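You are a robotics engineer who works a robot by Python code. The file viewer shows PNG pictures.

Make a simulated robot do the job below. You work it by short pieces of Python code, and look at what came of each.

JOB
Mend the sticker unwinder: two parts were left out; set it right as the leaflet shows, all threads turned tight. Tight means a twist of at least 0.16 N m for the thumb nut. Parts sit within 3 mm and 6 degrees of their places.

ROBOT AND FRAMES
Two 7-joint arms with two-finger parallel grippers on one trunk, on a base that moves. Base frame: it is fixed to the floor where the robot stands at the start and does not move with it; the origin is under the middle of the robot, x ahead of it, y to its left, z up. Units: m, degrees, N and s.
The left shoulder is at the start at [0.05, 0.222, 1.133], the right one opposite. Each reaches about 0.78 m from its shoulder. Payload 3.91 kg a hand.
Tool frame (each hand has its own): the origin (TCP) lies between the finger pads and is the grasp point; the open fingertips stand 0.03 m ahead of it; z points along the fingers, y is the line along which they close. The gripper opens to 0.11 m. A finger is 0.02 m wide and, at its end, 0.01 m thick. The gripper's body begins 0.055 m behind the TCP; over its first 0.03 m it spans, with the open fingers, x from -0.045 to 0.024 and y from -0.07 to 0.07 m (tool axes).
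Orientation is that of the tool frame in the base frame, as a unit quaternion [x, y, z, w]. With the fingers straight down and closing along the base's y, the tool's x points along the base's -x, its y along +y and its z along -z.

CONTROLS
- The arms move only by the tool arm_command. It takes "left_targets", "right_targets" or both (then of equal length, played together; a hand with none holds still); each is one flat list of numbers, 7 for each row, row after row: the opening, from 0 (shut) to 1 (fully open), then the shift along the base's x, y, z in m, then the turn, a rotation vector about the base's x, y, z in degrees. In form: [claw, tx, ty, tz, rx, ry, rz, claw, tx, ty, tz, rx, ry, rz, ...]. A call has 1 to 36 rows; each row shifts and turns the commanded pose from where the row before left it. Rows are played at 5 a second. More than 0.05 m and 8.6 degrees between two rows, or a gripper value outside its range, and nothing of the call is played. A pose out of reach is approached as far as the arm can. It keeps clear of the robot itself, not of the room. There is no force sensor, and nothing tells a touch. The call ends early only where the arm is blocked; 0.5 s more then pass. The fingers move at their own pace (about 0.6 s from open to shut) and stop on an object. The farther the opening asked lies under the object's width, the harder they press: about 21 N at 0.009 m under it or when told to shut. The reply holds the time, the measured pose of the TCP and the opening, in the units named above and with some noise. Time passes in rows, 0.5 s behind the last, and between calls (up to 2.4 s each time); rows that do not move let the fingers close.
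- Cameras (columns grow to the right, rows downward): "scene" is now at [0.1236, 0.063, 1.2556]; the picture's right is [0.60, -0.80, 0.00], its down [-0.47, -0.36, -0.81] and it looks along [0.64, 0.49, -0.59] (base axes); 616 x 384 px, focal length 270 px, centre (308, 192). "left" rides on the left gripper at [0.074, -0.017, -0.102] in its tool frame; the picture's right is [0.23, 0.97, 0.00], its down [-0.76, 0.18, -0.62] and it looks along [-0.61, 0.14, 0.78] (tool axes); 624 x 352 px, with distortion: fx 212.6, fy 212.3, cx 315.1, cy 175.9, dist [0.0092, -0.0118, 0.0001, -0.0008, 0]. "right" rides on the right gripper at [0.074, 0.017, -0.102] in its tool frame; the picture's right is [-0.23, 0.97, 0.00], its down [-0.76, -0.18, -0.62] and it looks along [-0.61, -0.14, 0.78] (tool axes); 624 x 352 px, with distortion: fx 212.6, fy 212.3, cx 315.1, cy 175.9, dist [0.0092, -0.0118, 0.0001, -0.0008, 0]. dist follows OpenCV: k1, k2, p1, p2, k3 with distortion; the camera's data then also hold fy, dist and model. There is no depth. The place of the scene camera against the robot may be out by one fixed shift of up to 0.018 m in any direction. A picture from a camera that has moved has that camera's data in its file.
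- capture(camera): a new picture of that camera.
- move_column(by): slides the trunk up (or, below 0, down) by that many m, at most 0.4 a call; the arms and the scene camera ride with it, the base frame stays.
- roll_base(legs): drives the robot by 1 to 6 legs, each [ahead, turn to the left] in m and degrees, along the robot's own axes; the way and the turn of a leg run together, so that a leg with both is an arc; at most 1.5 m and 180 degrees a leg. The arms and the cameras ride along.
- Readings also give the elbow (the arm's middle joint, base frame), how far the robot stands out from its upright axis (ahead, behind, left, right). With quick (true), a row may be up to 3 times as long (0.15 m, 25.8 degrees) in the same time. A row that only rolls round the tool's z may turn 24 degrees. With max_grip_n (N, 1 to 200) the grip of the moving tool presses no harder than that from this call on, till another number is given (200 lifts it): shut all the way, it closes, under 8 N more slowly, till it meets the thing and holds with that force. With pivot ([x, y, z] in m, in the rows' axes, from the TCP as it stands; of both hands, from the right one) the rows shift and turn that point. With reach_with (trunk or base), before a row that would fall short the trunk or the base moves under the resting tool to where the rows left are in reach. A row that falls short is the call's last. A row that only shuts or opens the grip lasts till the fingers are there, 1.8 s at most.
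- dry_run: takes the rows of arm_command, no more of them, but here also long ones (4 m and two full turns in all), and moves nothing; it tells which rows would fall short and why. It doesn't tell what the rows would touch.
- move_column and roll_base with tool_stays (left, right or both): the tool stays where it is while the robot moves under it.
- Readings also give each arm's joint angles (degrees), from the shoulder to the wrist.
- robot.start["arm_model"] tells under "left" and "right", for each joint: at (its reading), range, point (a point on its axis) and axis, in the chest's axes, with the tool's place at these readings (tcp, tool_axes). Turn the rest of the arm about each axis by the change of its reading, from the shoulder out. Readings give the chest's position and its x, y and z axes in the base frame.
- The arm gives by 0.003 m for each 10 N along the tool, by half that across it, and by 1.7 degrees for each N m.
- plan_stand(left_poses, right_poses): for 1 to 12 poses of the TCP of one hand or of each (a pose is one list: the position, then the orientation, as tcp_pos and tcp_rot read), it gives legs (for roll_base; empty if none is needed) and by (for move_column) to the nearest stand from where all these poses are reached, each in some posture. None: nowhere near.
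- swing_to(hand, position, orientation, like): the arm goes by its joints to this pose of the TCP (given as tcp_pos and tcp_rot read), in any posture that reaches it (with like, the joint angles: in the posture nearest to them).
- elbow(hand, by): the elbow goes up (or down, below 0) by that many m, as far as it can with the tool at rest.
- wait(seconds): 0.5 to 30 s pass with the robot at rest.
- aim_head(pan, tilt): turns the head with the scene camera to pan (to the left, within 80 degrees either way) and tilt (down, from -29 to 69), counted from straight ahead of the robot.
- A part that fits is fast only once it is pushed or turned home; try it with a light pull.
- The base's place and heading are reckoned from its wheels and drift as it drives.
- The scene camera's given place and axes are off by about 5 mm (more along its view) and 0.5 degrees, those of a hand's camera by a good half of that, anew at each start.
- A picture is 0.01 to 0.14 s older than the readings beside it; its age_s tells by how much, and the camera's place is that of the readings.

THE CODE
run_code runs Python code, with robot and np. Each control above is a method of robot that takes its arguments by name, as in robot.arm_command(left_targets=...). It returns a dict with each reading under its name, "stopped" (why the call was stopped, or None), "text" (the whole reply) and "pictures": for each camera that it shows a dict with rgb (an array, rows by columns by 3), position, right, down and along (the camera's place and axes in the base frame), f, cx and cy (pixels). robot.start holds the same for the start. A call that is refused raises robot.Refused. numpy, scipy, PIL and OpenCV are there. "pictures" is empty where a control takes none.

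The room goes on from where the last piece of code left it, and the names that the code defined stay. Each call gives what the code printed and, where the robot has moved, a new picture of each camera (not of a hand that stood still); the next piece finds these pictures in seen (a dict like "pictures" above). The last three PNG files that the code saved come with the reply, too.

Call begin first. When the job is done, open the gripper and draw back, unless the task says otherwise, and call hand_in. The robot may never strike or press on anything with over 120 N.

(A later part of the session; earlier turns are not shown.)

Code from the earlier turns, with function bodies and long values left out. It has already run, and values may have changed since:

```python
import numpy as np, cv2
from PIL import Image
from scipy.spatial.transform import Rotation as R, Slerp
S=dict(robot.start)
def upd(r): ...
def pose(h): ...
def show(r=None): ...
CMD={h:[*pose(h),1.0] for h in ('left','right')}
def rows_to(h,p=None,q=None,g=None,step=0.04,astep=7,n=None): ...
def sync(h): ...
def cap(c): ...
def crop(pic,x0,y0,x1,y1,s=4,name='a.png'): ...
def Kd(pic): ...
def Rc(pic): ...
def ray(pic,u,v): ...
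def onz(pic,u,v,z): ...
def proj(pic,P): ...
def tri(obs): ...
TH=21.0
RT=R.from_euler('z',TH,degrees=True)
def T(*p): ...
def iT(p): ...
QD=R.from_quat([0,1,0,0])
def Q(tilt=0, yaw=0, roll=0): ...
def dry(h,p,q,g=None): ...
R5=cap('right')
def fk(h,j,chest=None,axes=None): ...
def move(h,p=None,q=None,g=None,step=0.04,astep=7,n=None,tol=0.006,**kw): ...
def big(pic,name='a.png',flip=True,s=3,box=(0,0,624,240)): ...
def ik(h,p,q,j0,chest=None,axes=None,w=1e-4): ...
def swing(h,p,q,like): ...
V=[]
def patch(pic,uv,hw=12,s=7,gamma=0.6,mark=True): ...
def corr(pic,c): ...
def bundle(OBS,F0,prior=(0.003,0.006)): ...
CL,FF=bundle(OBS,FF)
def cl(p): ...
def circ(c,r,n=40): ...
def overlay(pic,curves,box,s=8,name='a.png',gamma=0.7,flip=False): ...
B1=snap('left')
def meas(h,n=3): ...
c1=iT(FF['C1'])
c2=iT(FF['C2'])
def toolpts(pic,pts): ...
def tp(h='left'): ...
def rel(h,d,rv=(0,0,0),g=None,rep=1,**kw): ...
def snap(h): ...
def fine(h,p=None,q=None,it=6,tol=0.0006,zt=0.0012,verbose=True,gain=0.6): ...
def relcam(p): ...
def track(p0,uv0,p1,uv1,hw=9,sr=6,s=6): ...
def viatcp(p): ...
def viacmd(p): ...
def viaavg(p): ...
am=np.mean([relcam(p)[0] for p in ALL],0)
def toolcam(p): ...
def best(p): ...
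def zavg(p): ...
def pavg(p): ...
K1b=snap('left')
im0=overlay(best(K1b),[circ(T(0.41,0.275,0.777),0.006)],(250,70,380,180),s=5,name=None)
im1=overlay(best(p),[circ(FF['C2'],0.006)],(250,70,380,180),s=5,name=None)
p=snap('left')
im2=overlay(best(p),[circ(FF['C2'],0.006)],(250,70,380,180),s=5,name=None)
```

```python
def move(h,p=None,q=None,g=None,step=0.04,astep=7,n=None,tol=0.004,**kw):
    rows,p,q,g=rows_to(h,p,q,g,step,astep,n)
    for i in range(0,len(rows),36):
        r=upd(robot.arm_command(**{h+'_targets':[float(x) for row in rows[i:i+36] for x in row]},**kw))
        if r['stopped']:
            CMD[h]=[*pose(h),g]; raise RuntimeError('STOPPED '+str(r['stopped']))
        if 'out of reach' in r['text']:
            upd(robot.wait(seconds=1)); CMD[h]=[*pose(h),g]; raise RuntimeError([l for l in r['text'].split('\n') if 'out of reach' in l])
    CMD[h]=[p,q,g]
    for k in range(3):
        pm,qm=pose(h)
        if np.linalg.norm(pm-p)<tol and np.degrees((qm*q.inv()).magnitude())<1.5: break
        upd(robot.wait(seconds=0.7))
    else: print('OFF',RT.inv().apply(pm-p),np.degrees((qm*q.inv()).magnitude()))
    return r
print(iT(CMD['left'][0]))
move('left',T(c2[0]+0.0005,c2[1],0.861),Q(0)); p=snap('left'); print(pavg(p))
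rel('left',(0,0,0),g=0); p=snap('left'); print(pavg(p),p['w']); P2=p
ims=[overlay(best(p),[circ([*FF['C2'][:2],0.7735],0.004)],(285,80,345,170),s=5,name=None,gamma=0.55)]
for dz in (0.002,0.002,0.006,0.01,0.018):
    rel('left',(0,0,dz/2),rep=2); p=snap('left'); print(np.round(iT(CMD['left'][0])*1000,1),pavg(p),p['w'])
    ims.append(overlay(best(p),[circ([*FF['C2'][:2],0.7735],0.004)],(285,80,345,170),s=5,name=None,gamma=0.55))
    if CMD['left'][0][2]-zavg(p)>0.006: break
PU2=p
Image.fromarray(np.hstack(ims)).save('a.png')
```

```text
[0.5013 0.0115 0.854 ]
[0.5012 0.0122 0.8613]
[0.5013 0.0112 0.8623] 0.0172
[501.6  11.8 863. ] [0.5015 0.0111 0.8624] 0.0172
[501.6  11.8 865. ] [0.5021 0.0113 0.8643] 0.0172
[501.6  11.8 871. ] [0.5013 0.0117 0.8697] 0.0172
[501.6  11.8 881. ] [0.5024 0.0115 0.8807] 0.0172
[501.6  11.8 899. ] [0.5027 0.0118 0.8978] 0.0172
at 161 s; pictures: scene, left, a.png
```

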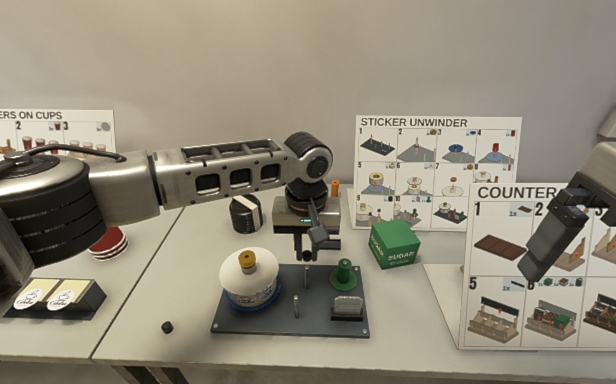

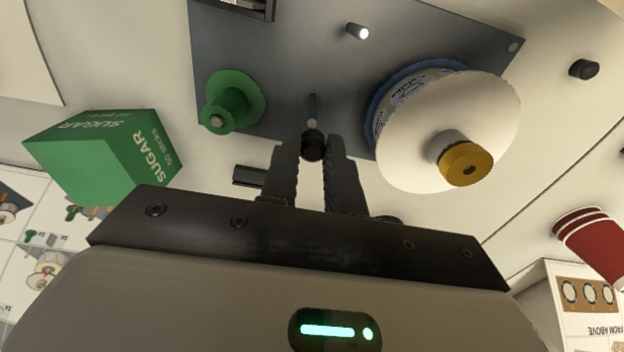

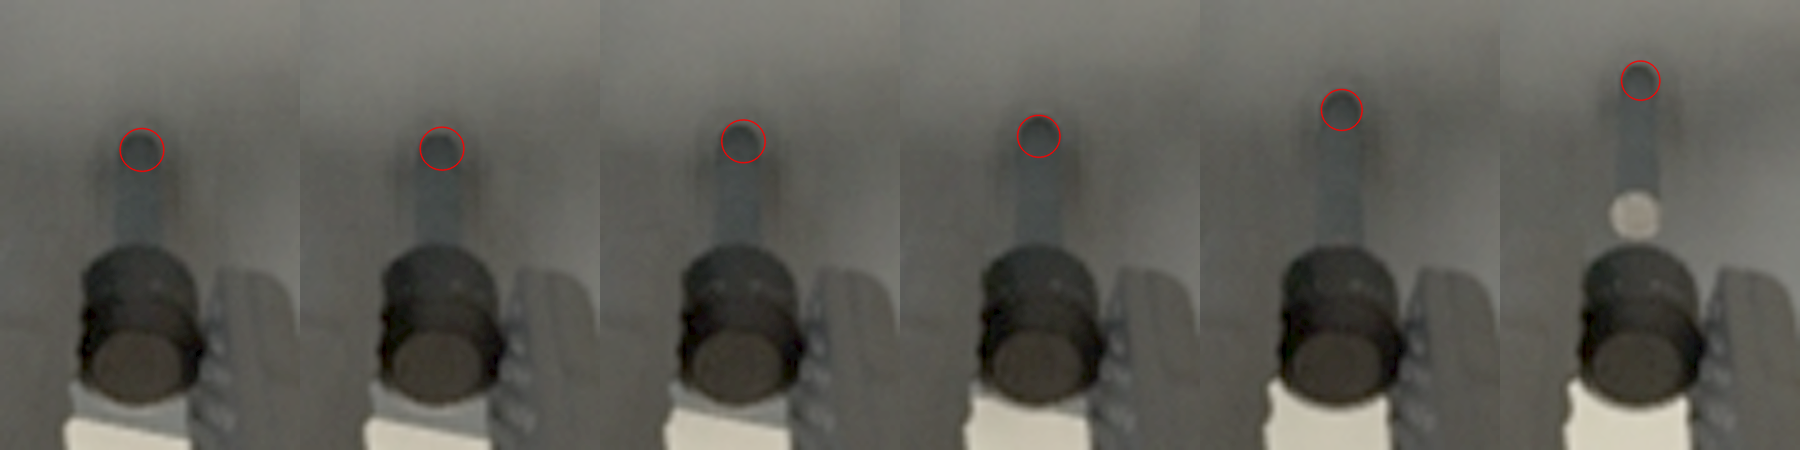

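```python
move('left',T(c2[0],c2[1],0.945)); move('left',T(0.46,0.275,0.945)); move('left',T(0.46,0.275,0.83)); move('left',T(0.46,0.275,0.797),step=0.01)
for i in range(7):
    p=snap('left'); lag=zavg(p)-CMD['left'][0][2]; print(round(CMD['left'][0][2],4),round(zavg(p),4),round(lag*1000,1))
    if lag>0.0015 or CMD['left'][0][2]<0.7905: break
    rel('left',(0,0,-0.0023))
rel('left',(0,0,0),g=0.33); move('left',T(0.46,0.275,0.83),step=0.015); K2b=snap('left')
move('left',T(0.46,0.275,0.95),g=0.6); move('left',T(0.45,0.03,0.95),g=0.8); U0=snap('left')
move('left',T(0.37,0.06,0.96),Q(20)); move('left',T(0.365,0.03,0.905),Q(50)); U1=snap('left')
big(U1,box=(200,0,430,180),s=6)
```

```text
0.797 0.7953 -1.7
0.7947 0.7946 -0.1
0.7924 0.792 -0.4
0.7901 0.792 1.9
at 179 s; pictures: scene, left, a.png
```

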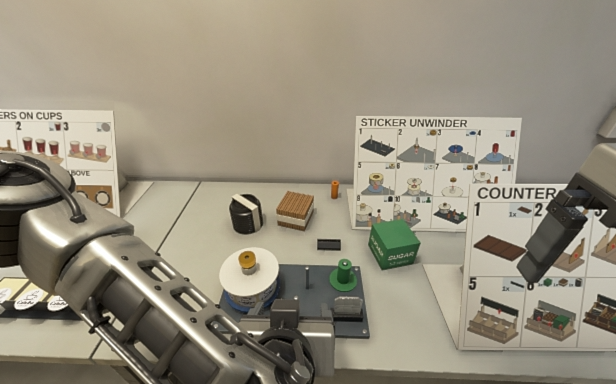

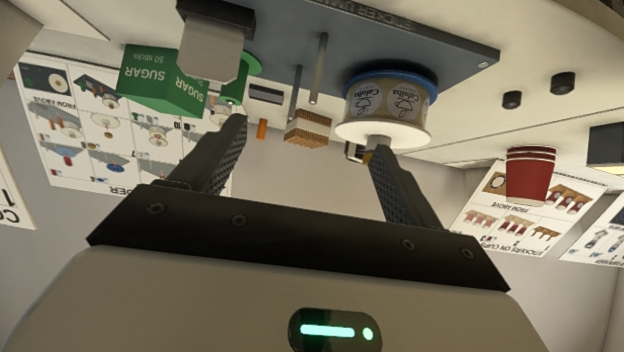

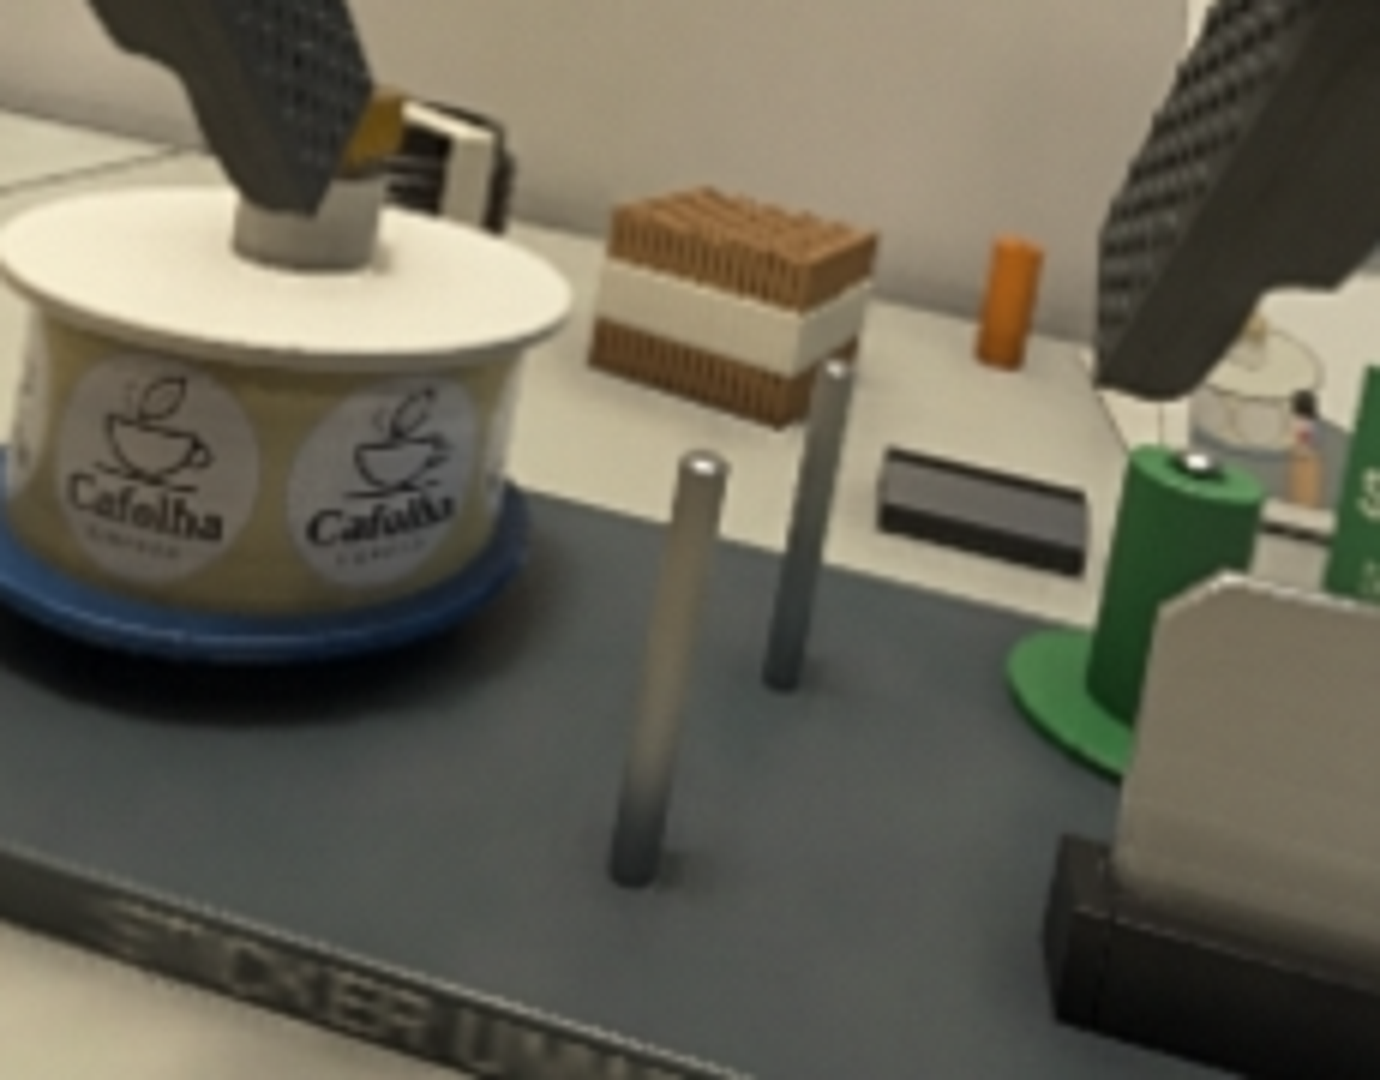

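```python
def atxy(pic,u,v,P):
    o,d=ray(pic,u,v); s=np.dot((P-o)[:2],d[:2])/np.dot(d[:2],d[:2]); return o+s*d
def U(x,y): return (429.5-x/6,179.5-y/6)
print('pin1 top',iT(atxy(best(U1),*U(704,462),FF['C1'])),'pin2 top',iT(atxy(best(U1),*U(835,368),FF['C2'])))
print('pin1 foot',iT(atxy(best(U1),*U(635,872),FF['C1'])),'pin2 foot',iT(atxy(best(U1),*U(781,680),FF['C2'])))
P,e=tri([(best(U1),*U(1018,246)),(best(V[3]),515,206.5),(best(V[1]),5,117)]); print('roller1 top',iT(P),e)
print('roller1 foot',iT(atxy(best(U1),*U(1001,360),P)))
RO1=P
move('left',T(0.37,0.06,0.98),Q(25)); move('left',T(0.55,0.0,1.02),Q(25),g=1); U2=snap('left')
move('left',T(0.62,-0.02,1.02),Q(25)); U3=snap('left'); show()
big(U3,flip=True)
```

```text
pin1 top [0.4361 0.0296 0.8397] pin2 top [0.5011 0.0113 0.8396]
pin1 foot [0.4361 0.0292 0.7726] pin2 foot [0.5011 0.0109 0.7733]
roller1 top [ 0.837  -0.0659  0.8142] [array([-0.3, -0.2]), array([-0.8, -0.4]), array([-0.6,  1.3])]
roller1 foot [ 0.8369 -0.0669  0.7614]
OFF [ 0.0028 -0.0015 -0.0027] 0.4047601619029447
left [0.709  0.3926 1.018 ] z [ 0.396  0.145 -0.907] y [-0.359  0.933 -0.007] w 0.1103 j [95.2, -4.1, -93.5, 47.8, 77.0, -74.6, 52.7]
right [0.5247 0.0552 1.0887] z [-0.003 -0.005 -1.   ] y [-0.354  0.935 -0.003] w 0.1101 j [113.7, 72.3, -89.6, 126.6, -70.0, 104.1, -121.2]
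base [0.1215, 0.1897, 22.6] chest [0.1237, 0.1882, 1.158] stopped None t 185.3
at 185 s; pictures: scene, left, a.png
```

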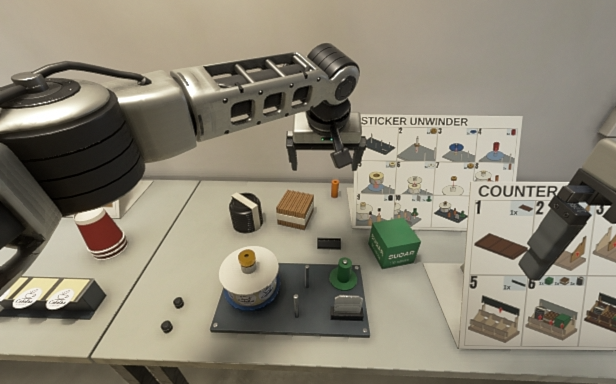

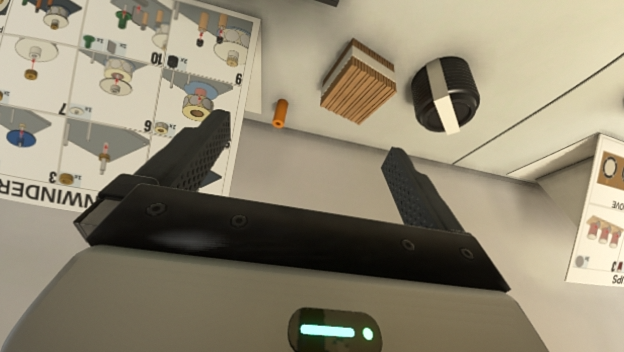

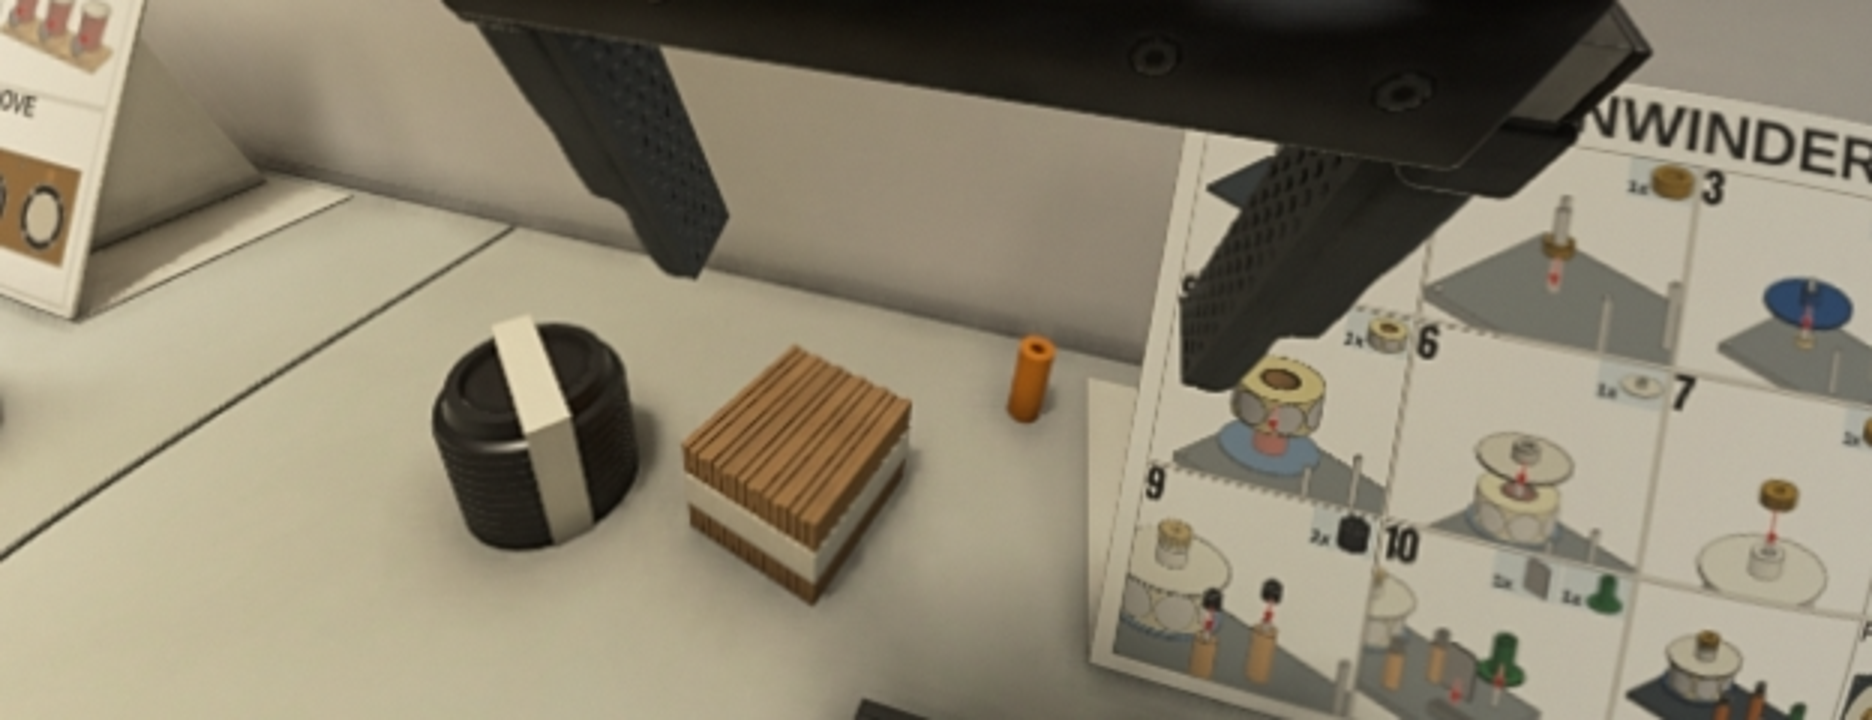

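```python
ZT=0.7612
def U(x,y): return (623.5-x/3,239.5-y/3)
b3=best(U3)
for n,(x,y) in dict(leafBL=(1092,660),foot=(1088,379),back1=(513,228),back2=(1100,358),rollerfoot=(1024,409),woodF=(815,603),woodL=(691,523),woodR=(906,463),lidF=(525,547),leaf2BR=(75,320)).items(): print(n,iT(onz(b3,*U(x,y),ZT)))
print('wood top',iT(atxy(b3,*U(811,522),onz(b3,*U(815,603),ZT))))
print('lid top',iT(atxy(b3,*U(527,432),onz(b3,*U(553,541),ZT))))
print('roller top',iT(onz(b3,*U(1037,348),0.8148)))
big(U2,flip=True)
for n,u,v in [('footR',1470,836),('footL',830,1027),('leafBR',1180,735),('leafBL',567,871),('tray',1227,685),('rack',1552,747),('gussR',1373,885),('gussL',985,1007),('roller',1197,822)]: print(n,iT(onz(R5,623.5-u/3,351.5-v/3,ZT)))
print('roller2 top',iT(onz(R5,623.5-1223/3,351.5-793/3,0.8148)))
```

```text
leafBL [ 0.6942 -0.1073  0.7612]
foot [ 0.8816 -0.1084  0.7612]
back1 [0.9123 0.3863 0.7612]
back2 [ 0.9073 -0.1177  0.7612]
rollerfoot [ 0.8387 -0.0654  0.7612]
woodF [0.6849 0.0234 0.7612]
woodL [0.7059 0.0996 0.7612]
woodR [0.7744 0.0003 0.7612]
lidF [0.6724 0.1693 0.7612]
leaf2BR [0.7194 0.5547 0.7612]
wood top [0.6839 0.026  0.8214]
lid top [0.6797 0.1579 0.8372]
roller top [ 0.8377 -0.0647  0.8148]
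footR [ 0.582  -0.6799  0.7612]
footL [ 0.5785 -0.2601  0.7612]
leafBR [ 0.6876 -0.5283  0.7612]
leafBL [ 0.6939 -0.1075  0.7612]
tray [ 0.7155 -0.5819  0.7612]
rack [ 0.6186 -0.7823  0.7612]
gussR [ 0.5718 -0.5991  0.7612]
gussL [ 0.5679 -0.3463  0.7612]
roller [ 0.6308 -0.5108  0.7612]
roller2 top [ 0.6321 -0.51    0.8148]
at 185 s; pictures: a.png
```

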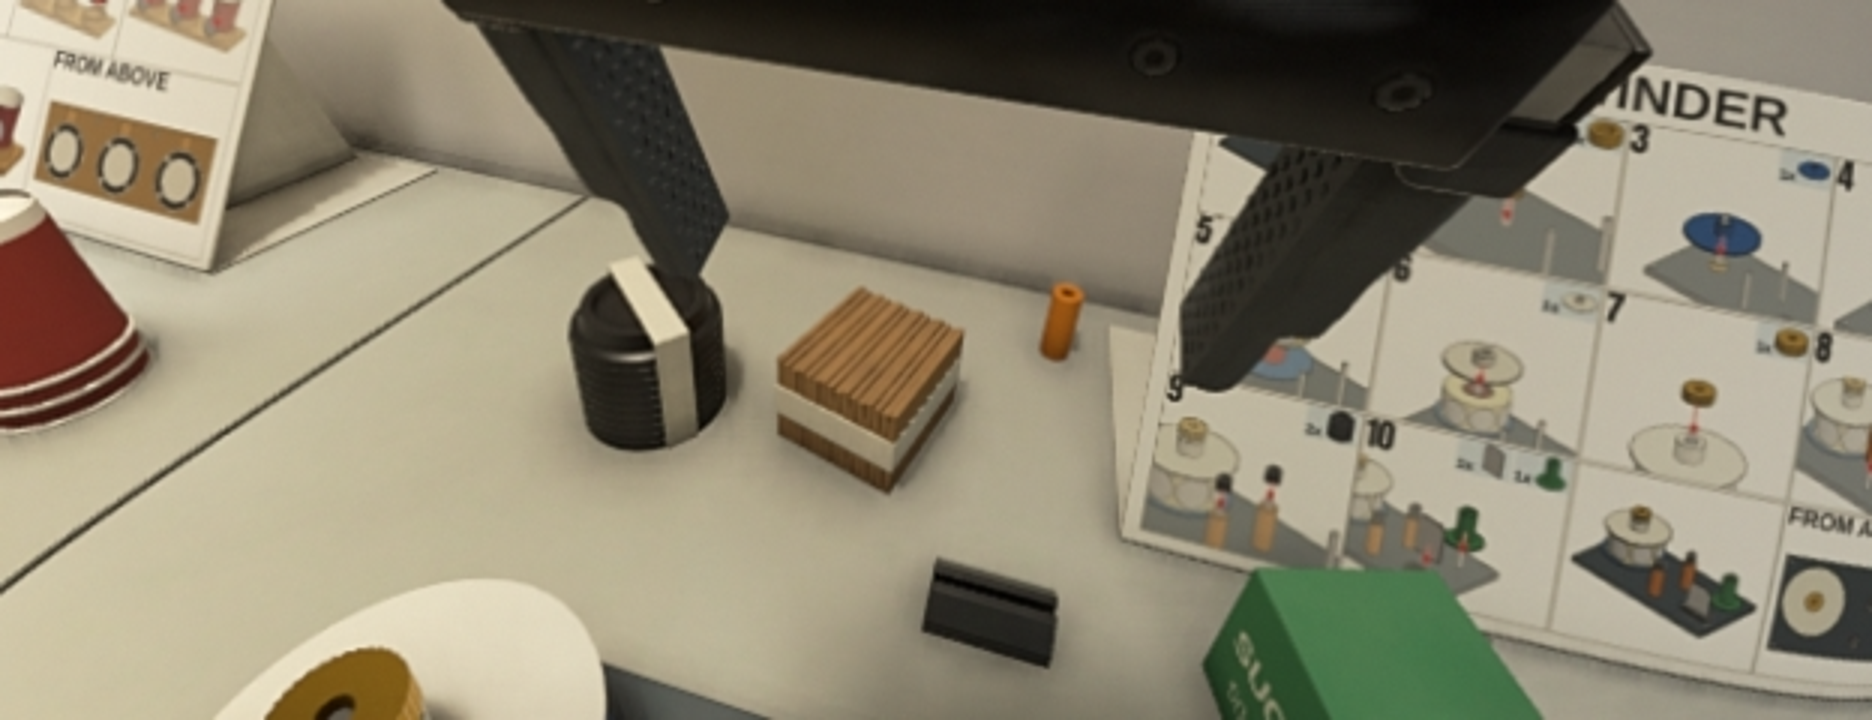

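```python
bb=cl(B1)
def onx(pic,u,v,x):
    o,d=ray(pic,u,v); o=iT(o); d=RT.inv().apply(d); return o+d*(x-o[0])/d[0]
for n,(x,y) in dict(hipR=(862,205),hipL=(1188,255),yelR=(872,180),yelL=(1180,225),pelvbot=(990,340),thighR=(815,325),thighL=(1130,460)).items():
    print(n,[np.round(onx(bb,*U(x,y),xx),3) for xx in (0,0.08)])
# obstacles: oriented boxes in table frame (centre, rotation, half sizes)
OB={}
def box(n,c,h,rot=np.eye(3)): OB[n]=(np.array(c,float),np.array(rot),np.array(h,float))
def board(n,x0,x1,y0,y1,z1):
    d=np.array([x1-x0,0,z1-ZT]); L=np.linalg.norm(d); d/=L
    box(n,[(x0+x1)/2,(y0+y1)/2,(ZT+z1)/2],[0.004,abs(y1-y0)/2,L/2],np.c_[np.cross([0,1,0],d),[0,1,0],d])
board('leaf',0.694,0.817,-0.106,-0.530,1.036); board('caddy',0.385,0.533,-0.259,-0.682,1.030); board('leaf2',0.719,0.84,0.554,0.98,1.036)
for nm,y,x0,x1,xt in (('g1',-0.346,0.385,0.572,0.52),('g2',-0.599,0.385,0.572,0.52),('g3',-0.19,0.694,0.875,0.81)):
    d=np.array([xt-x1,0,1.0-ZT]); L=np.linalg.norm(d); d/=L
    box(nm,np.array([(x1+xt)/2,y,(ZT+1.0)/2])-0.01*np.cross([0,1,0],d),[0.01,0.003,L/2],np.c_[np.cross([0,1,0],d),[0,1,0],d])
box('wall',[1.01,0,1],[0.1,2,1]); box('table',[0.63,0,ZT-0.02],[0.285,2,0.02])
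box('wood',[0.74,0.05,0.792],[0.047,0.041,0.031],R.from_euler('z',-15,degrees=True).as_matrix())
box('lids',[0.715,0.19,0.80],[0.046,0.046,0.04]); box('sugar',[0.605,-0.185,0.80],[0.06,0.06,0.045])
box('reel',[0.495,0.125,0.82],[0.058,0.058,0.06]); box('pins',[0.48,-0.03,0.80],[0.075,0.075,0.042]); box('cup',[0.59,0.51,0.83],[0.05,0.05,0.07])
box('rack',[0.55,-0.93,0.85],[0.13,0.15,0.10])
def sd(P,b):
    c,Rm,h=b; q=np.abs((P-c)@Rm)-h; return np.linalg.norm(np.maximum(q,0),axis=1)+np.minimum(q.max(1),0)
def grid(xs,ys,zs): return np.array(np.meshgrid(xs,ys,zs)).reshape(3,-1).T
def handpts(w,h='left'):
    s=-1 if h=='left' else 1
    body=grid(np.linspace(-0.045,0.024,5),np.linspace(-0.072,0.072,9),np.linspace(-0.055,-0.115,5))
    fing=np.vstack([grid([-0.011,0.011],[k*w/2,k*(w/2+0.016)],np.linspace(-0.055,0.03,7)) for k in (-1,1)])
    P=np.vstack([body,fing,[[0.087,s*0.02,-0.119],[0.085,s*0.02,-0.155],[0,0,-0.125],[0,0,-0.15]]])
    r=np.r_[np.zeros(len(body)+len(fing)),0.033,0.022,0.045,0.045]
    lab=['body']*len(body)+['fing']*len(fing)+['cam','cable','wr','wr']
    return P,r,lab
def clear(tcp,Rt,pts=None,w=0.045,h='left',skip=()):
    P,r,lab=handpts(w,h); P=P@Rt.T+tcp
    if pts is None: P=np.vstack([P,tcp-0.19*Rt[:,2]]); r=np.r_[r,0.055]; lab=lab+['wrist']
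    else:
        s=np.linspace(0,1,9)[:,None]
        P=np.vstack([P,pts[5]+s*(pts[3]-pts[5]),pts[3]+s*(pts[1]-pts[3])]); r=np.r_[r,0.055,np.full(6,0.05),0.06,0.07,np.full(9,0.07)]; lab=lab+['wrist']+['fore']*8+['upper']*9
    out=[]
    for n,b in OB.items():
        if n in skip: continue
        d=sd(P,b)-r; i=d.argmin(); out.append((round(d[i],3),n,lab[i]))
    return sorted(out)[:3]
def QT(tilt,az,top):  # table frame
    return R.from_euler('z',az,degrees=True)*R.from_euler('y',-tilt,degrees=True)*QD*R.from_euler('z',180 if top else 0,degrees=True)
for nm,ro in (('r1',[0.838,-0.065]),('r2',[0.631,-0.51])):
    res=[]
    for tilt in range(0,61,10):
        for az in range(-180,180,10):
            for top in (0,1):
                Rt=QT(tilt,az,top).as_matrix(); tcp=np.array([*ro,0.792])-0.017*Rt[:,2]
                c=clear(tcp,Rt,skip=('table',)); res.append((c[0][0],tilt,az,top,c))
    res.sort(key=lambda x:-x[0]); print(nm)
    for x in res[:12]: print(x[1:4],[(float(a),b,c) for a,b,c in x[4]])
```

```text
hipR [array([ 0.   , -0.154,  0.819]), array([ 0.08 , -0.099,  0.853])]
hipL [array([0.   , 0.163, 0.867]), array([0.08 , 0.17 , 0.894])]
yelR [array([ 0.   , -0.145,  0.849]), array([ 0.08 , -0.091,  0.879])]
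yelL [array([0.   , 0.152, 0.89 ]), array([0.08 , 0.16 , 0.913])]
pelvbot [array([0.   , 0.012, 0.727]), array([0.08 , 0.042, 0.775])]
thighR [array([ 0.   , -0.202,  0.658]), array([ 0.08 , -0.14 ,  0.716])]
thighL [array([0.   , 0.161, 0.667]), array([0.08 , 0.168, 0.724])]
r1
(30, -50, 1) [(0.018, 'wood', 'body'), (0.019, 'leaf', 'body'), (0.019, 'wall', 'cam')]
(30, -60, 1) [(0.015, 'wood', 'body'), (0.017, 'wall', 'body'), (0.027, 'leaf', 'body')]
(30, -70, 1) [(0.01, 'wall', 'body'), (0.011, 'wood', 'body'), (0.036, 'leaf', 'body')]
(30, -50, 0) [(0.01, 'leaf', 'body'), (0.01, 'wood', 'cam'), (0.015, 'wall', 'body')]
(30, -40, 1) [(0.01, 'leaf', 'body'), (0.018, 'wood', 'body'), (0.021, 'wall', 'cam')]
(30, -60, 0) [(0.008, 'wall', 'body'), (0.01, 'wood', 'cam'), (0.017, 'leaf', 'body')]
(40, -50, 1) [(0.008, 'wood', 'body'), (0.025, 'leaf', 'body'), (0.032, 'wall', 'fing')]
(40, -60, 1) [(0.007, 'wood', 'body'), (0.024, 'wall', 'body'), (0.033, 'leaf', 'body')]
(40, -40, 1) [(0.007, 'wood', 'body'), (0.016, 'leaf', 'body'), (0.034, 'wall', 'fing')]
(40, -30, 1) [(0.007, 'leaf', 'body'), (0.007, 'wood', 'body'), (0.038, 'wall', 'fing')]
(20, -70, 1) [(0.005, 'wall', 'body'), (0.026, 'wood', 'body'), (0.027, 'leaf', 'body')]
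(20, -50, 0) [(0.005, 'wall', 'body'), (0.006, 'leaf', 'body'), (0.034, 'wood', 'cam')]
r2
(10, -180, 1) [(0.037, 'caddy', 'cam'), (0.04, 'leaf', 'body'), (0.042, 'g2', 'cam')]
(10, -170, 1) [(0.035, 'g2', 'cam'), (0.036, 'leaf', 'body'), (0.041, 'caddy', 'cam')]
(0, -140, 0) [(0.031, 'leaf', 'fing'), (0.044, 'caddy', 'wrist'), (0.072, 'g2', 'body')]
(0, 40, 1) [(0.031, 'leaf', 'fing'), (0.044, 'caddy', 'wrist'), (0.072, 'g2', 'body')]
(0, -150, 0) [(0.029, 'leaf', 'cam'), (0.044, 'caddy', 'wrist'), (0.067, 'g2', 'body')]
(0, 30, 1) [(0.029, 'leaf', 'cam'), (0.044, 'caddy', 'wrist'), (0.067, 'g2', 'body')]
(10, -160, 1) [(0.029, 'leaf', 'body'), (0.032, 'g2', 'cam'), (0.047, 'caddy', 'cam')]
(10, 170, 1) [(0.029, 'leaf', 'body'), (0.035, 'caddy', 'cam'), (0.051, 'g2', 'cam')]
(0, -130, 0) [(0.027, 'leaf', 'fing'), (0.044, 'caddy', 'wrist'), (0.073, 'g2', 'body')]
(0, -50, 1) [(0.027, 'leaf', 'fing'), (0.044, 'caddy', 'wrist'), (0.046, 'g2', 'body')]
(0, 50, 1) [(0.027, 'leaf', 'fing'), (0.044, 'caddy', 'wrist'), (0.073, 'g2', 'body')]
(0, 130, 0) [(0.027, 'leaf', 'fing'), (0.044, 'caddy', 'wrist'), (0.046, 'g2', 'body')]
at 185 s; pictures: none, as the robot has not moved
```

```python
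def ikT(p,q,j0,base,hz,w=1e-4):
    A=R.from_euler('z',base[2],degrees=True).as_matrix(); c=np.array([base[0],base[1],hz])
    j,e=ik('left',np.array(p),q,j0,c,A,w); t,Rt,pts,_=fk('left',j,c,A); return j,e,t,Rt,pts
def fmt(c): return [(float(a),b,c) for a,b,c in c]
q1=QT(35,-55,1); t1=np.array([0.838,-0.065,0.802])-0.021*q1.as_matrix()[:,2]
print(t1,fmt(clear(t1,q1.as_matrix(),skip=('table',))))
for base in [(0.08,0.12,-90),(0.08,0.0,-90),(0.08,0.05,-70)]:
    for j0 in ([50,60,-40,70,60,-70,-100],[80,70,-80,70,80,-70,-100]):
        j,e,t,Rt,pts=ikT(t1,q1,j0,base,1.16); print(base,np.round(j),round(e,4),pts[3],fmt(clear(t,Rt,pts,skip=('table',))))
print()
for q2 in (QT(10,-180,1),QT(0,-50,0),QT(10,-130,0),QT(15,-100,1),QT(10,-140,1)):
  t2=np.array([0.631,-0.51,0.802])-0.017*q2.as_matrix()[:,2]
  print('--',fmt(clear(t2,q2.as_matrix(),skip=('table',))))
  for base in [(0.08,-0.15,-90),(0.10,-0.2,-90)]:
    for j0 in ([50,60,-60,70,60,-70,0],[80,80,-90,70,80,-70,0]):
        j,e,t,Rt,pts=ikT(t2,q2,j0,base,1.22); print(base,np.round(j),round(e,4),pts[3],fmt(clear(t,Rt,pts,skip=('table',))))
```

```text
[ 0.8311 -0.0551  0.8192] [(0.017, 'wood', 'body'), (0.023, 'leaf', 'body'), (0.027, 'wall', 'body')]
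(0.08, 0.12, -90) [  21.  102.  -97.   70.   50.   20. -105.] 0.0 [0.5971 0.0884 1.2007] [(0.017, 'wood', 'body'), (0.023, 'leaf', 'body'), (0.027, 'wall', 'body')]
(0.08, 0.12, -90) [  35.  103. -106.   70.   39.   17.  -98.] 0.0 [0.5965 0.1019 1.1965] [(0.017, 'wood', 'body'), (0.023, 'leaf', 'body'), (0.027, 'wall', 'body')]
(0.08, 0.0, -90) [  48.  108. -134.   68.   56.   33. -116.] 0.0 [0.5901 0.0164 1.2011] [(0.017, 'wood', 'body'), (0.023, 'leaf', 'body'), (0.027, 'wall', 'body')]
(0.08, 0.0, -90) [  56.  110. -136.   68.   47.   30. -111.] 0.0 [0.586  0.0331 1.1985] [(0.017, 'wood', 'body'), (0.023, 'leaf', 'body'), (0.027, 'wall', 'body')]
(0.08, 0.05, -70) [  42.   93.  -85.   78.   90.  -13. -170.] 0.0227 [0.5873 0.1779 1.1588] [(0.012, 'leaf', 'body'), (0.015, 'wood', 'body'), (0.04, 'wall', 'fing')]
(0.08, 0.05, -70) [  48.   93.  -91.   78.   90.  -13. -170.] 0.0227 [0.5869 0.1789 1.1577] [(0.012, 'leaf', 'body'), (0.015, 'wood', 'body'), (0.04, 'wall', 'fing')]

-- [(0.033, 'caddy', 'cam'), (0.043, 'g2', 'cam'), (0.044, 'leaf', 'body')]
(0.08, -0.15, -90) [ 32.  72. -56.  61.  97. -67.  70.] 0.0 [ 0.5802 -0.2669  1.1351] [(0.033, 'caddy', 'cam'), (0.043, 'g2', 'cam'), (0.044, 'leaf', 'body')]
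(0.08, -0.15, -90) [ 60.  74. -96.  61. 112. -58.  68.] 0.0 [ 0.5829 -0.2858  1.1671] [(0.033, 'caddy', 'cam'), (0.043, 'g2', 'cam'), (0.044, 'leaf', 'body')]
(0.1, -0.2, -90) [ 32.  83. -69.  77. 104. -55.  75.] 0.0 [ 0.6155 -0.2844  1.1785] [(0.033, 'caddy', 'cam'), (0.043, 'g2', 'cam'), (0.044, 'leaf', 'body')]
(0.1, -0.2, -90) [  62.   84. -103.   77.  109.  -52.   74.] 0.0 [ 0.6157 -0.2946  1.1911] [(0.033, 'caddy', 'cam'), (0.043, 'g2', 'cam'), (0.044, 'leaf', 'body')]
-- [(0.023, 'leaf', 'body'), (0.026, 'caddy', 'cable'), (0.047, 'g2', 'body')]
(0.08, -0.15, -90) [ 34.  75. -60.  71.  85. -62.  34.] 0.0 [ 0.5849 -0.2605  1.1466] [(0.023, 'leaf', 'body'), (0.026, 'caddy', 'cable'), (0.047, 'g2', 'body')]
(0.08, -0.15, -90) [ 62.  76. -98.  71.  95. -54.  34.] 0.0 [ 0.5865 -0.2779  1.1748] [(0.023, 'leaf', 'body'), (0.026, 'caddy', 'cable'), (0.047, 'g2', 'body')]
(0.1, -0.2, -90) [ 33.  85. -70.  86.  87. -53.  41.] 0.0 [ 0.6167 -0.2812  1.1844] [(0.023, 'leaf', 'body'), (0.026, 'caddy', 'cable'), (0.047, 'g2', 'body')]
(0.1, -0.2, -90) [  63.   85. -103.   86.   90.  -50.   42.] 0.0 [ 0.6168 -0.2894  1.1947] [(0.023, 'leaf', 'body'), (0.026, 'caddy', 'cable'), (0.047, 'g2', 'body')]
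-- [(0.026, 'leaf', 'body'), (0.065, 'caddy', 'wrist'), (0.088, 'g2', 'body')]
(0.08, -0.15, -90) [ 28.  78. -59.  71.  99. -52. -56.] 0.0 [ 0.5903 -0.2452  1.1575] [(0.026, 'leaf', 'body'), (0.05, 'caddy', 'fore'), (0.082, 'g1', 'fore')]
(0.08, -0.15, -90) [ 57.  80. -95.  71. 108. -47. -58.] 0.0 [ 0.5915 -0.2599  1.1787] [(0.026, 'leaf', 'body'), (0.053, 'caddy', 'fore'), (0.088, 'g2', 'body')]
(0.1, -0.2, -90) [ 32.  88. -74.  85. 103. -41. -52.] 0.0 [ 0.619  -0.27    1.1982] [(0.026, 'leaf', 'body'), (0.062, 'caddy', 'fore'), (0.088, 'g2', 'body')]
(0.1, -0.2, -90) [  62.   88. -105.   85.  104.  -40.  -52.] 0.0 [ 0.619  -0.2732  1.2017] [(0.026, 'leaf', 'body'), (0.062, 'caddy', 'fore'), (0.088, 'g2', 'body')]
-- [(0.019, 'leaf', 'body'), (0.052, 'caddy', 'wrist'), (0.08, 'g1', 'body')]
(0.08, -0.15, -90) [  97.   82. -145.   88.   79.  -26. -170.] 0.0325 [ 0.5953 -0.2544  1.21  ] [(0.015, 'caddy', 'fore'), (0.037, 'leaf', 'fing'), (0.057, 'g1', 'fore')]
(0.08, -0.15, -90) [  63.   84. -105.   79.  104.  -34.  158.] 0.0 [ 0.5958 -0.2441  1.1915] [(0.019, 'leaf', 'body'), (0.045, 'caddy', 'fore'), (0.08, 'g1', 'fore')]
(0.1, -0.2, -90) [ -52.  110.  -16.   96.   90.   -6. -170.] 0.0166 [ 0.6035 -0.3382  1.2652] [(0.03, 'leaf', 'body'), (0.032, 'caddy', 'fore'), (0.071, 'g2', 'cam')]
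(0.1, -0.2, -90) [  63.   91. -109.   91.   95.  -29.  166.] 0.0 [ 0.6202 -0.2572  1.2091] [(0.019, 'leaf', 'body'), (0.051, 'caddy', 'fore'), (0.08, 'g1', 'body')]
-- [(0.014, 'leaf', 'body'), (0.038, 'g2', 'cam'), (0.056, 'caddy', 'cable')]
(0.08, -0.15, -90) [ 32.  78. -62.  69. 101. -54. 112.] 0.0 [ 0.5892 -0.2505  1.1563] [(0.014, 'leaf', 'body'), (0.038, 'g2', 'cam'), (0.052, 'caddy', 'fore')]
(0.08, -0.15, -90) [  62.   79. -101.   69.  112.  -48.  110.] 0.0 [ 0.5901 -0.2669  1.1798] [(0.014, 'leaf', 'body'), (0.038, 'g2', 'cam'), (0.056, 'caddy', 'fore')]
(0.1, -0.2, -90) [ 33.  87. -74.  83. 105. -44. 116.] 0.0 [ 0.6186 -0.2726  1.1951] [(0.014, 'leaf', 'body'), (0.038, 'g2', 'cam'), (0.056, 'caddy', 'cable')]
(0.1, -0.2, -90) [  63.   87. -106.   83.  107.  -42.  116.] 0.0 [ 0.6186 -0.277   1.2   ] [(0.014, 'leaf', 'body'), (0.038, 'g2', 'cam'), (0.056, 'caddy', 'cable')]
at 185 s; pictures: none, as the robot has not moved
```

```python
move('left',T(0.45,0.12,1.06),Q(10),g=0.45); move('left',T(0.36,0.22,1.06),Q(0)); move('left',None,Q(0,-145),astep=20)
r=upd(robot.move_column(by=0.055)); sync('left'); sync('right'); show()
def base():
    x,y,h=S['robot x, y, heading']; p=iT([x,y,0]); return np.array([p[0],p[1],h-TH])
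def drive(legs):
    r=upd(robot.roll_base(legs=[[float(a),float(b)] for a,b in legs])); upd(robot.wait(seconds=0.7)); sync('left'); sync('right'); print('base',base(),r['stopped']); return r
drive([[0.04,0],[0,-110]])
upd(robot.aim_head(pan=75,tilt=45)); show()
```

```text
left [0.3779 0.525  1.1136] z [-0.001  0.002 -1.   ] y [ 0.83  -0.558 -0.002] w 0.0496 j [95.4, 56.1, -77.9, 120.1, 101.1, -102.8, -81.1]
right [0.5255 0.054  1.1415] z [-0.003 -0.005 -1.   ] y [-0.354  0.935 -0.003] w 0.1101 j [112.7, 72.5, -89.0, 126.8, -70.4, 104.0, -121.2]
base [0.1215, 0.1897, 22.6] chest [0.1252, 0.1891, 1.2156] stopped None t 191.6
base [   0.044    -0.0002 -107.9   ] None
left [ 0.3926 -0.1492  1.1142] z [ 0.003  0.001 -1.   ] y [-0.804 -0.595 -0.003] w 0.0496 j [95.5, 56.0, -77.8, 119.9, 101.3, -103.1, -81.1]
right [-0.0985 -0.1301  1.1427] z [-0.001  0.004 -1.   ] y [ 1.     0.02  -0.001] w 0.1101 j [112.8, 72.4, -88.9, 126.7, -70.4, 104.1, -121.2]
base [0.1626, 0.2053, -86.9] chest [0.1611, 0.2028, 1.2146] stopped None t 199.6
at 200 s; pictures: scene, right, left
```

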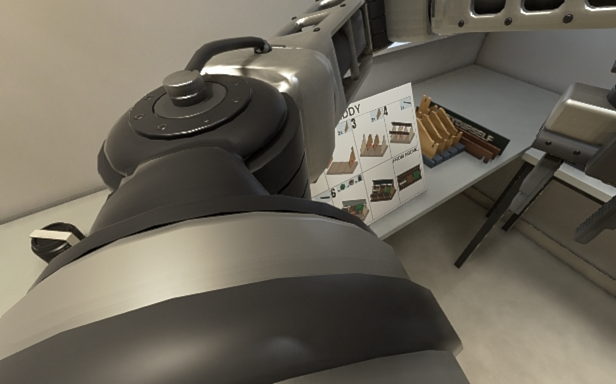

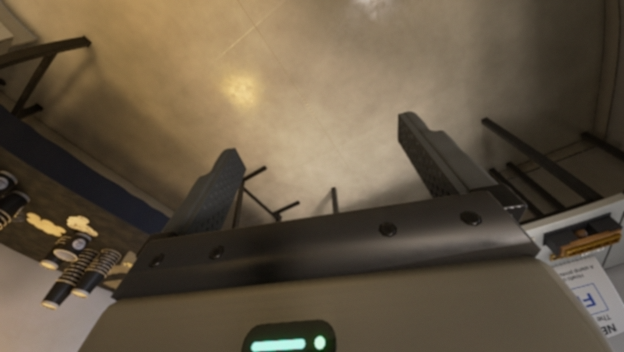

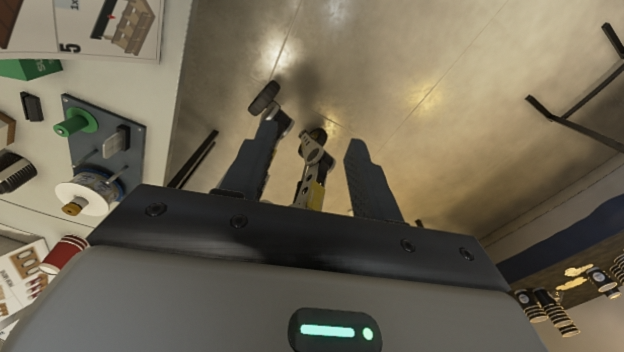

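```python
drive([[-0.125,0],[0,18]]); show(); print(iT(S['left_elbow']),iT(pose('left')[0]))
def QW(tilt,az,top): return RT*QT(tilt,az,top)
print(np.round(RT.inv().apply(pose('left')[1].as_matrix().T),2))
def path_check(targets,n=6,skip=('table',)):
    # local IK along straight segments from the present joints, printing the worst clearance
    j=np.array(S['left_joint angles'],float); p0,q0=iT(CMD['left'][0]),RT.inv()*CMD['left'][1]; b=base(); hz=S['chest position'][2]
    for p,q in targets:
        worst=None
        for s in np.linspace(0,1,n+1)[1:]:
            qq=R.from_rotvec((q*q0.inv()).as_rotvec()*s)*q0; pp=p0+(np.array(p)-p0)*s
            j,e,t,Rt,pts=ikT(pp,qq,j,b,hz); c=clear(t,Rt,pts,skip=skip)
            if worst is None or c[0][0]<worst[0][0]: worst=c
        print(np.round(p,3),np.round(j),round(e,4),'elbow',pts[3],fmt(worst)); p0,q0=np.array(p),q
z1=q1.as_matrix()[:,2]
path_check([([0.48,-0.14,1.10],QT(0,-55,1)),([0.62,-0.10,1.08],QT(15,-55,1)),([0.73,0.02,1.02],q1),(t1-0.12*z1,q1),(t1,q1)])
```

```text
base [  0.0809   0.1162 -89.4   ] None
left [0.4854 0.0672 1.1136] z [ 0.003  0.001 -1.   ] y [-0.574 -0.819 -0.003] w 0.0496 j [95.5, 56.0, -77.7, 119.9, 101.3, -103.1, -81.1]
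right [ 0.0123 -0.0686  1.1426] z [-0.002  0.004 -1.   ] y [ 0.942  0.334 -0.001] w 0.1101 j [112.8, 72.5, -88.9, 126.7, -70.4, 104.1, -121.2]
base [0.1554, 0.3272, -68.4] chest [0.1547, 0.3289, 1.2142] stopped None t 202.9
[ 0.5405 -0.1087  1.2355] [ 0.2958 -0.2448  1.1136]
[[ 0.56 -0.83  0.  ]
 [-0.83 -0.56 -0.  ]
 [ 0.    0.   -1.  ]]
[ 0.48 -0.14  1.1 ] [  95.  102.  -77.  130.  101. -104. -116.] 0.0 elbow [0.5986 0.1125 1.2155] [(0.121, 'caddy', 'fing'), (0.193, 'g1', 'fing'), (0.227, 'sugar', 'fing')]
[ 0.62 -0.1   1.08] [  96.  124.  -83.  122.   86.  -90. -148.] 0.0 elbow [0.5601 0.2201 1.1999] [(0.108, 'caddy', 'fing'), (0.195, 'g1', 'fing'), (0.218, 'sugar', 'fing')]
[0.73 0.02 1.02] [  60.  145. -100.  115.   92.  -21. -170.] 0.0207 elbow [0.4884 0.2728 1.3287] [(0.105, 'leaf', 'fing'), (0.137, 'wall', 'fing'), (0.162, 'wood', 'fing')]
[0.792 0.001 0.918] [  66.  126. -116.   95.   90.   -9. -170.] 0.0223 elbow [0.5546 0.2199 1.2696] [(0.06, 'leaf', 'fing'), (0.064, 'wood', 'fing'), (0.078, 'wall', 'fing')]
[ 0.831 -0.055  0.819] [  89.  105. -145.   72.   96.   -2. -170.] 0.0271 elbow [0.5934 0.1373 1.1986] [(0.01, 'leaf', 'body'), (0.02, 'wood', 'body'), (0.043, 'wall', 'fing')]
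at 203 s; pictures: scene, right, left
```

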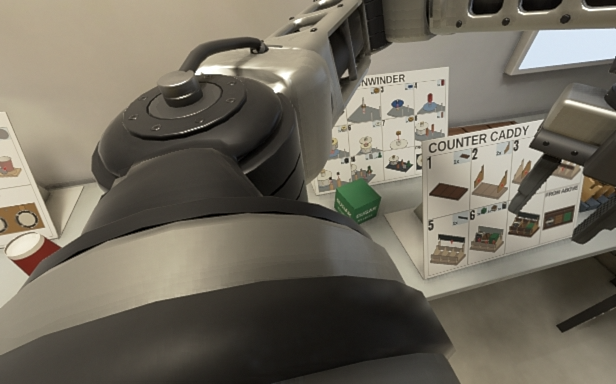

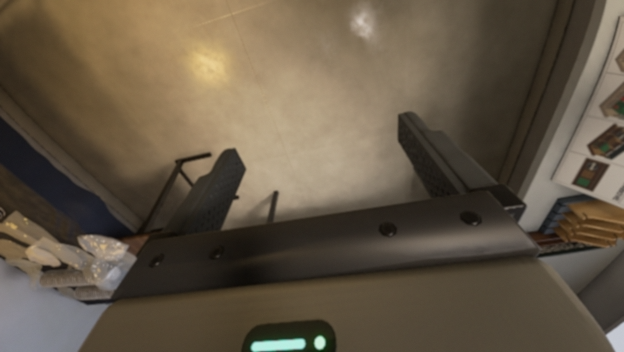

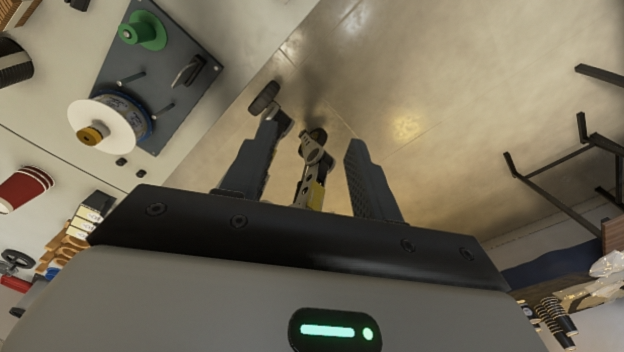

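```python
def path_from(j,b,hz,targets,n=5,skip=('table',)):
    j=np.array(j,float); p0,q0=np.array(targets[0][0]),targets[0][1]
    for p,q in targets:
        worst=None
        for s in np.linspace(0,1,n+1)[1:]:
            qq=R.from_rotvec((q*q0.inv()).as_rotvec()*s)*q0; pp=p0+(np.array(p)-p0)*s
            j,e,t,Rt,pts=ikT(pp,qq,j,b,hz); c=clear(t,Rt,pts,skip=skip)
            if worst is None or c[0][0]<worst[0][0]: worst=c
        print(np.round(p,3),np.round(j),round(e,4),'elbow',pts[3],fmt(worst)); p0,q0=np.array(p),q
for hz in (1.2,1.08,1.03):
    print(hz)
    path_from([70,110,-80,110,-90,90,30],base(),hz,[([0.62,-0.06,1.04],QT(10,-55,1)),([0.74,0.02,1.0],QT(25,-55,1)),(t1-0.12*z1,q1),(t1,q1)])
```

```text
1.2
[ 0.62 -0.06  1.04] [ 80. 131. -81. 123. -88.  79.  27.] 0.0 elbow [0.5388 0.2489 1.234 ] [(0.14, 'leaf', 'fing'), (0.165, 'caddy', 'body'), (0.169, 'pins', 'fing')]
[0.74 0.02 1.  ] [ 92. 143. -95. 104. -90.  61.  -5.] 0.0 elbow [0.4967 0.2957 1.1921] [(0.104, 'leaf', 'fing'), (0.104, 'wall', 'cam'), (0.145, 'wood', 'fing')]
[0.792 0.001 0.918] [ 106.  139. -112.   89.  -93.   44.  -16.] 0.0 elbow [0.5125 0.2712 1.1346] [(0.065, 'leaf', 'fing'), (0.066, 'wall', 'body'), (0.066, 'wood', 'fing')]
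[ 0.831 -0.055  0.819] [ 130.  127. -137.   64.  -91.   36.  -25.] 0.0 elbow [0.5496 0.1889 1.0818] [(0.017, 'wood', 'body'), (0.023, 'leaf', 'body'), (0.027, 'wall', 'body')]
1.08
[ 0.62 -0.06  1.04] [ 81. 126. -56. 115. -78. 103.  27.] 0.0 elbow [0.5523 0.2292 1.1165] [(0.14, 'leaf', 'fing'), (0.147, 'reel', 'upper'), (0.165, 'caddy', 'body')]
[0.74 0.02 1.  ] [ 94. 139. -72. 102. -87.  85.  -3.] 0.0 elbow [0.5098 0.2839 1.0713] [(0.104, 'leaf', 'fing'), (0.104, 'wall', 'cam'), (0.126, 'reel', 'upper')]
[0.792 0.001 0.918] [105. 139. -90.  95. -94.  66. -12.] 0.0 elbow [0.512  0.2745 1.0242] [(0.065, 'leaf', 'fing'), (0.066, 'wall', 'body'), (0.066, 'wood', 'fing')]
[ 0.831 -0.055  0.819] [ 116.  128. -112.   79.  -97.   52.  -14.] 0.0 elbow [0.5484 0.2192 1.0001] [(0.017, 'wood', 'body'), (0.023, 'leaf', 'body'), (0.027, 'wall', 'body')]
1.03
[ 0.62 -0.06  1.04] [ 78. 122. -44. 109. -75. 112.  28.] 0.0 elbow [0.5626 0.2095 1.0751] [(0.101, 'reel', 'upper'), (0.14, 'leaf', 'fing'), (0.14, 'pins', 'upper')]
[0.74 0.02 1.  ] [ 93. 135. -62.  98. -86.  94.  -3.] 0.0 elbow [0.5232 0.2705 1.0305] [(0.081, 'reel', 'upper'), (0.104, 'leaf', 'fing'), (0.104, 'wall', 'cam')]
[0.792 0.001 0.918] [104. 137. -81.  94. -93.  74. -10.] 0.0 elbow [0.5201 0.2684 0.9836] [(0.051, 'reel', 'upper'), (0.065, 'leaf', 'fing'), (0.066, 'wall', 'body')]
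[ 0.831 -0.055  0.819] [ 112.  127. -103.   82.  -97.   59.  -12.] 0.0 elbow [0.5503 0.2228 0.9642] [(0.017, 'wood', 'body'), (0.023, 'leaf', 'body'), (0.023, 'reel', 'fore')]
at 203 s; pictures: none, as the robot has not moved
```

```python
move('left',CMD['left'][0]+[0,0,0.055])
drive([[0,19]])
j,e,t,Rt,pts=ikT([0.60,-0.08,1.17],QT(15,-55,1),[80,110,-70,115,-85,90,20],base(),S['chest position'][2]); print(np.round(j),e,pts[3])
try:
    r=swing('left',T(0.60,-0.08,1.17),QW(15,-55,1),j); show(); print(iT(S['left_elbow']))
except robot.Refused as ex: print(ex)
```

```text
base [  0.0819   0.1162 -71.    ] None
[ 90.  89. -61. 115. -88. 105.  41.] 5.16061194794614e-06 [0.5965 0.2171 1.2238]
left [0.71   0.3303 1.1701] z [ 0.216 -0.149 -0.965] y [-0.558 -0.83   0.003] w 0.0496 j [98.9, 89.1, -70.2, 114.8, -87.9, 104.5, 40.9]
right [ 0.1454 -0.0929  1.1426] z [-0.004  0.002 -1.   ] y [ 0.79   0.613 -0.002] w 0.1101 j [112.8, 72.4, -88.7, 126.6, -70.3, 104.3, -121.2]
base [0.1563, 0.3275, -50.0] chest [0.1549, 0.3296, 1.2141] stopped None t 212.4
[0.5972 0.2192 1.2258]
at 212 s; pictures: scene, right, left
```

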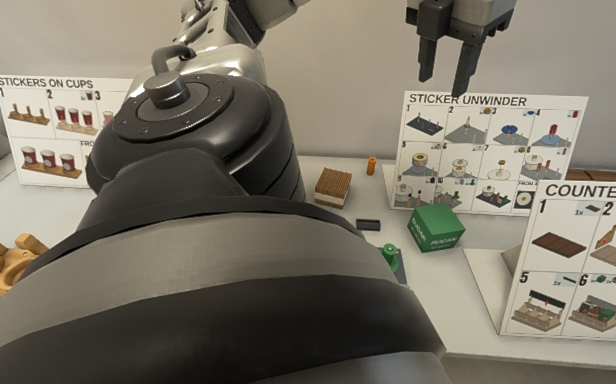

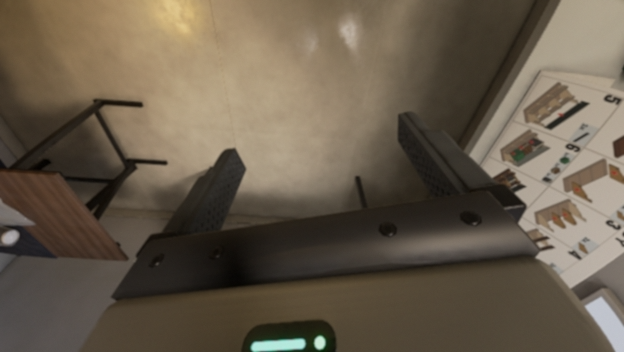

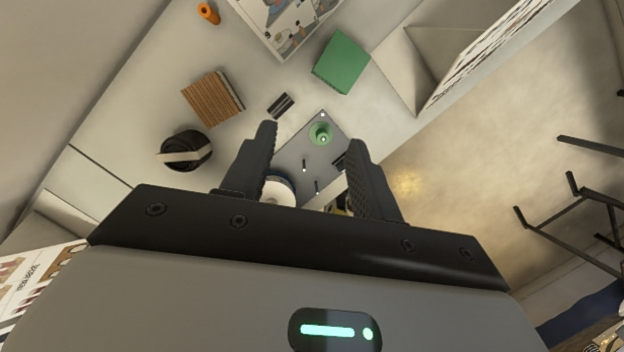

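```python
FT={k:iT(FF[k]) for k in ('FR','FL','BR','SP','NH')}
FT['P1']=np.array([0.4361,0.0305,0.8397]); FT['P2']=np.array([0.5015,0.0117,0.8397]); FT['RO1']=np.array([0.8377,-0.065,0.8148]); FT['LBL']=np.array([0.6942,-0.1073,ZT])
r=upd(robot.move_column(by=-0.05)); sync('left'); sync('right')
move('left',T(0.62,-0.03,1.03),QW(10,-55,1),g=0.8); print(S['left_joint angles'],iT(S['left_elbow']))
X1=snap('left')
def tiles(pic,keys,name='a.png',hw=14,s=8):
    ims=[patch(pic,proj(pic,T(FT[k]))[0],hw,s,0.7) for k in keys]
    while len(ims)%4: ims.append(ims[0]*0)
    Image.fromarray(np.vstack([np.hstack(ims[i:i+4]) for i in range(0,len(ims),4)])).save(name)
keys=['BR','SP','P1','P2','RO1','LBL','FR','NH']; tiles(best(X1),keys)
```

```text
[88.9, 102.3, -77.7, 118.7, -89.7, 91.5, 32.4] [0.5756 0.2812 1.1674]
at 215 s; pictures: scene, right, left, a.png
```

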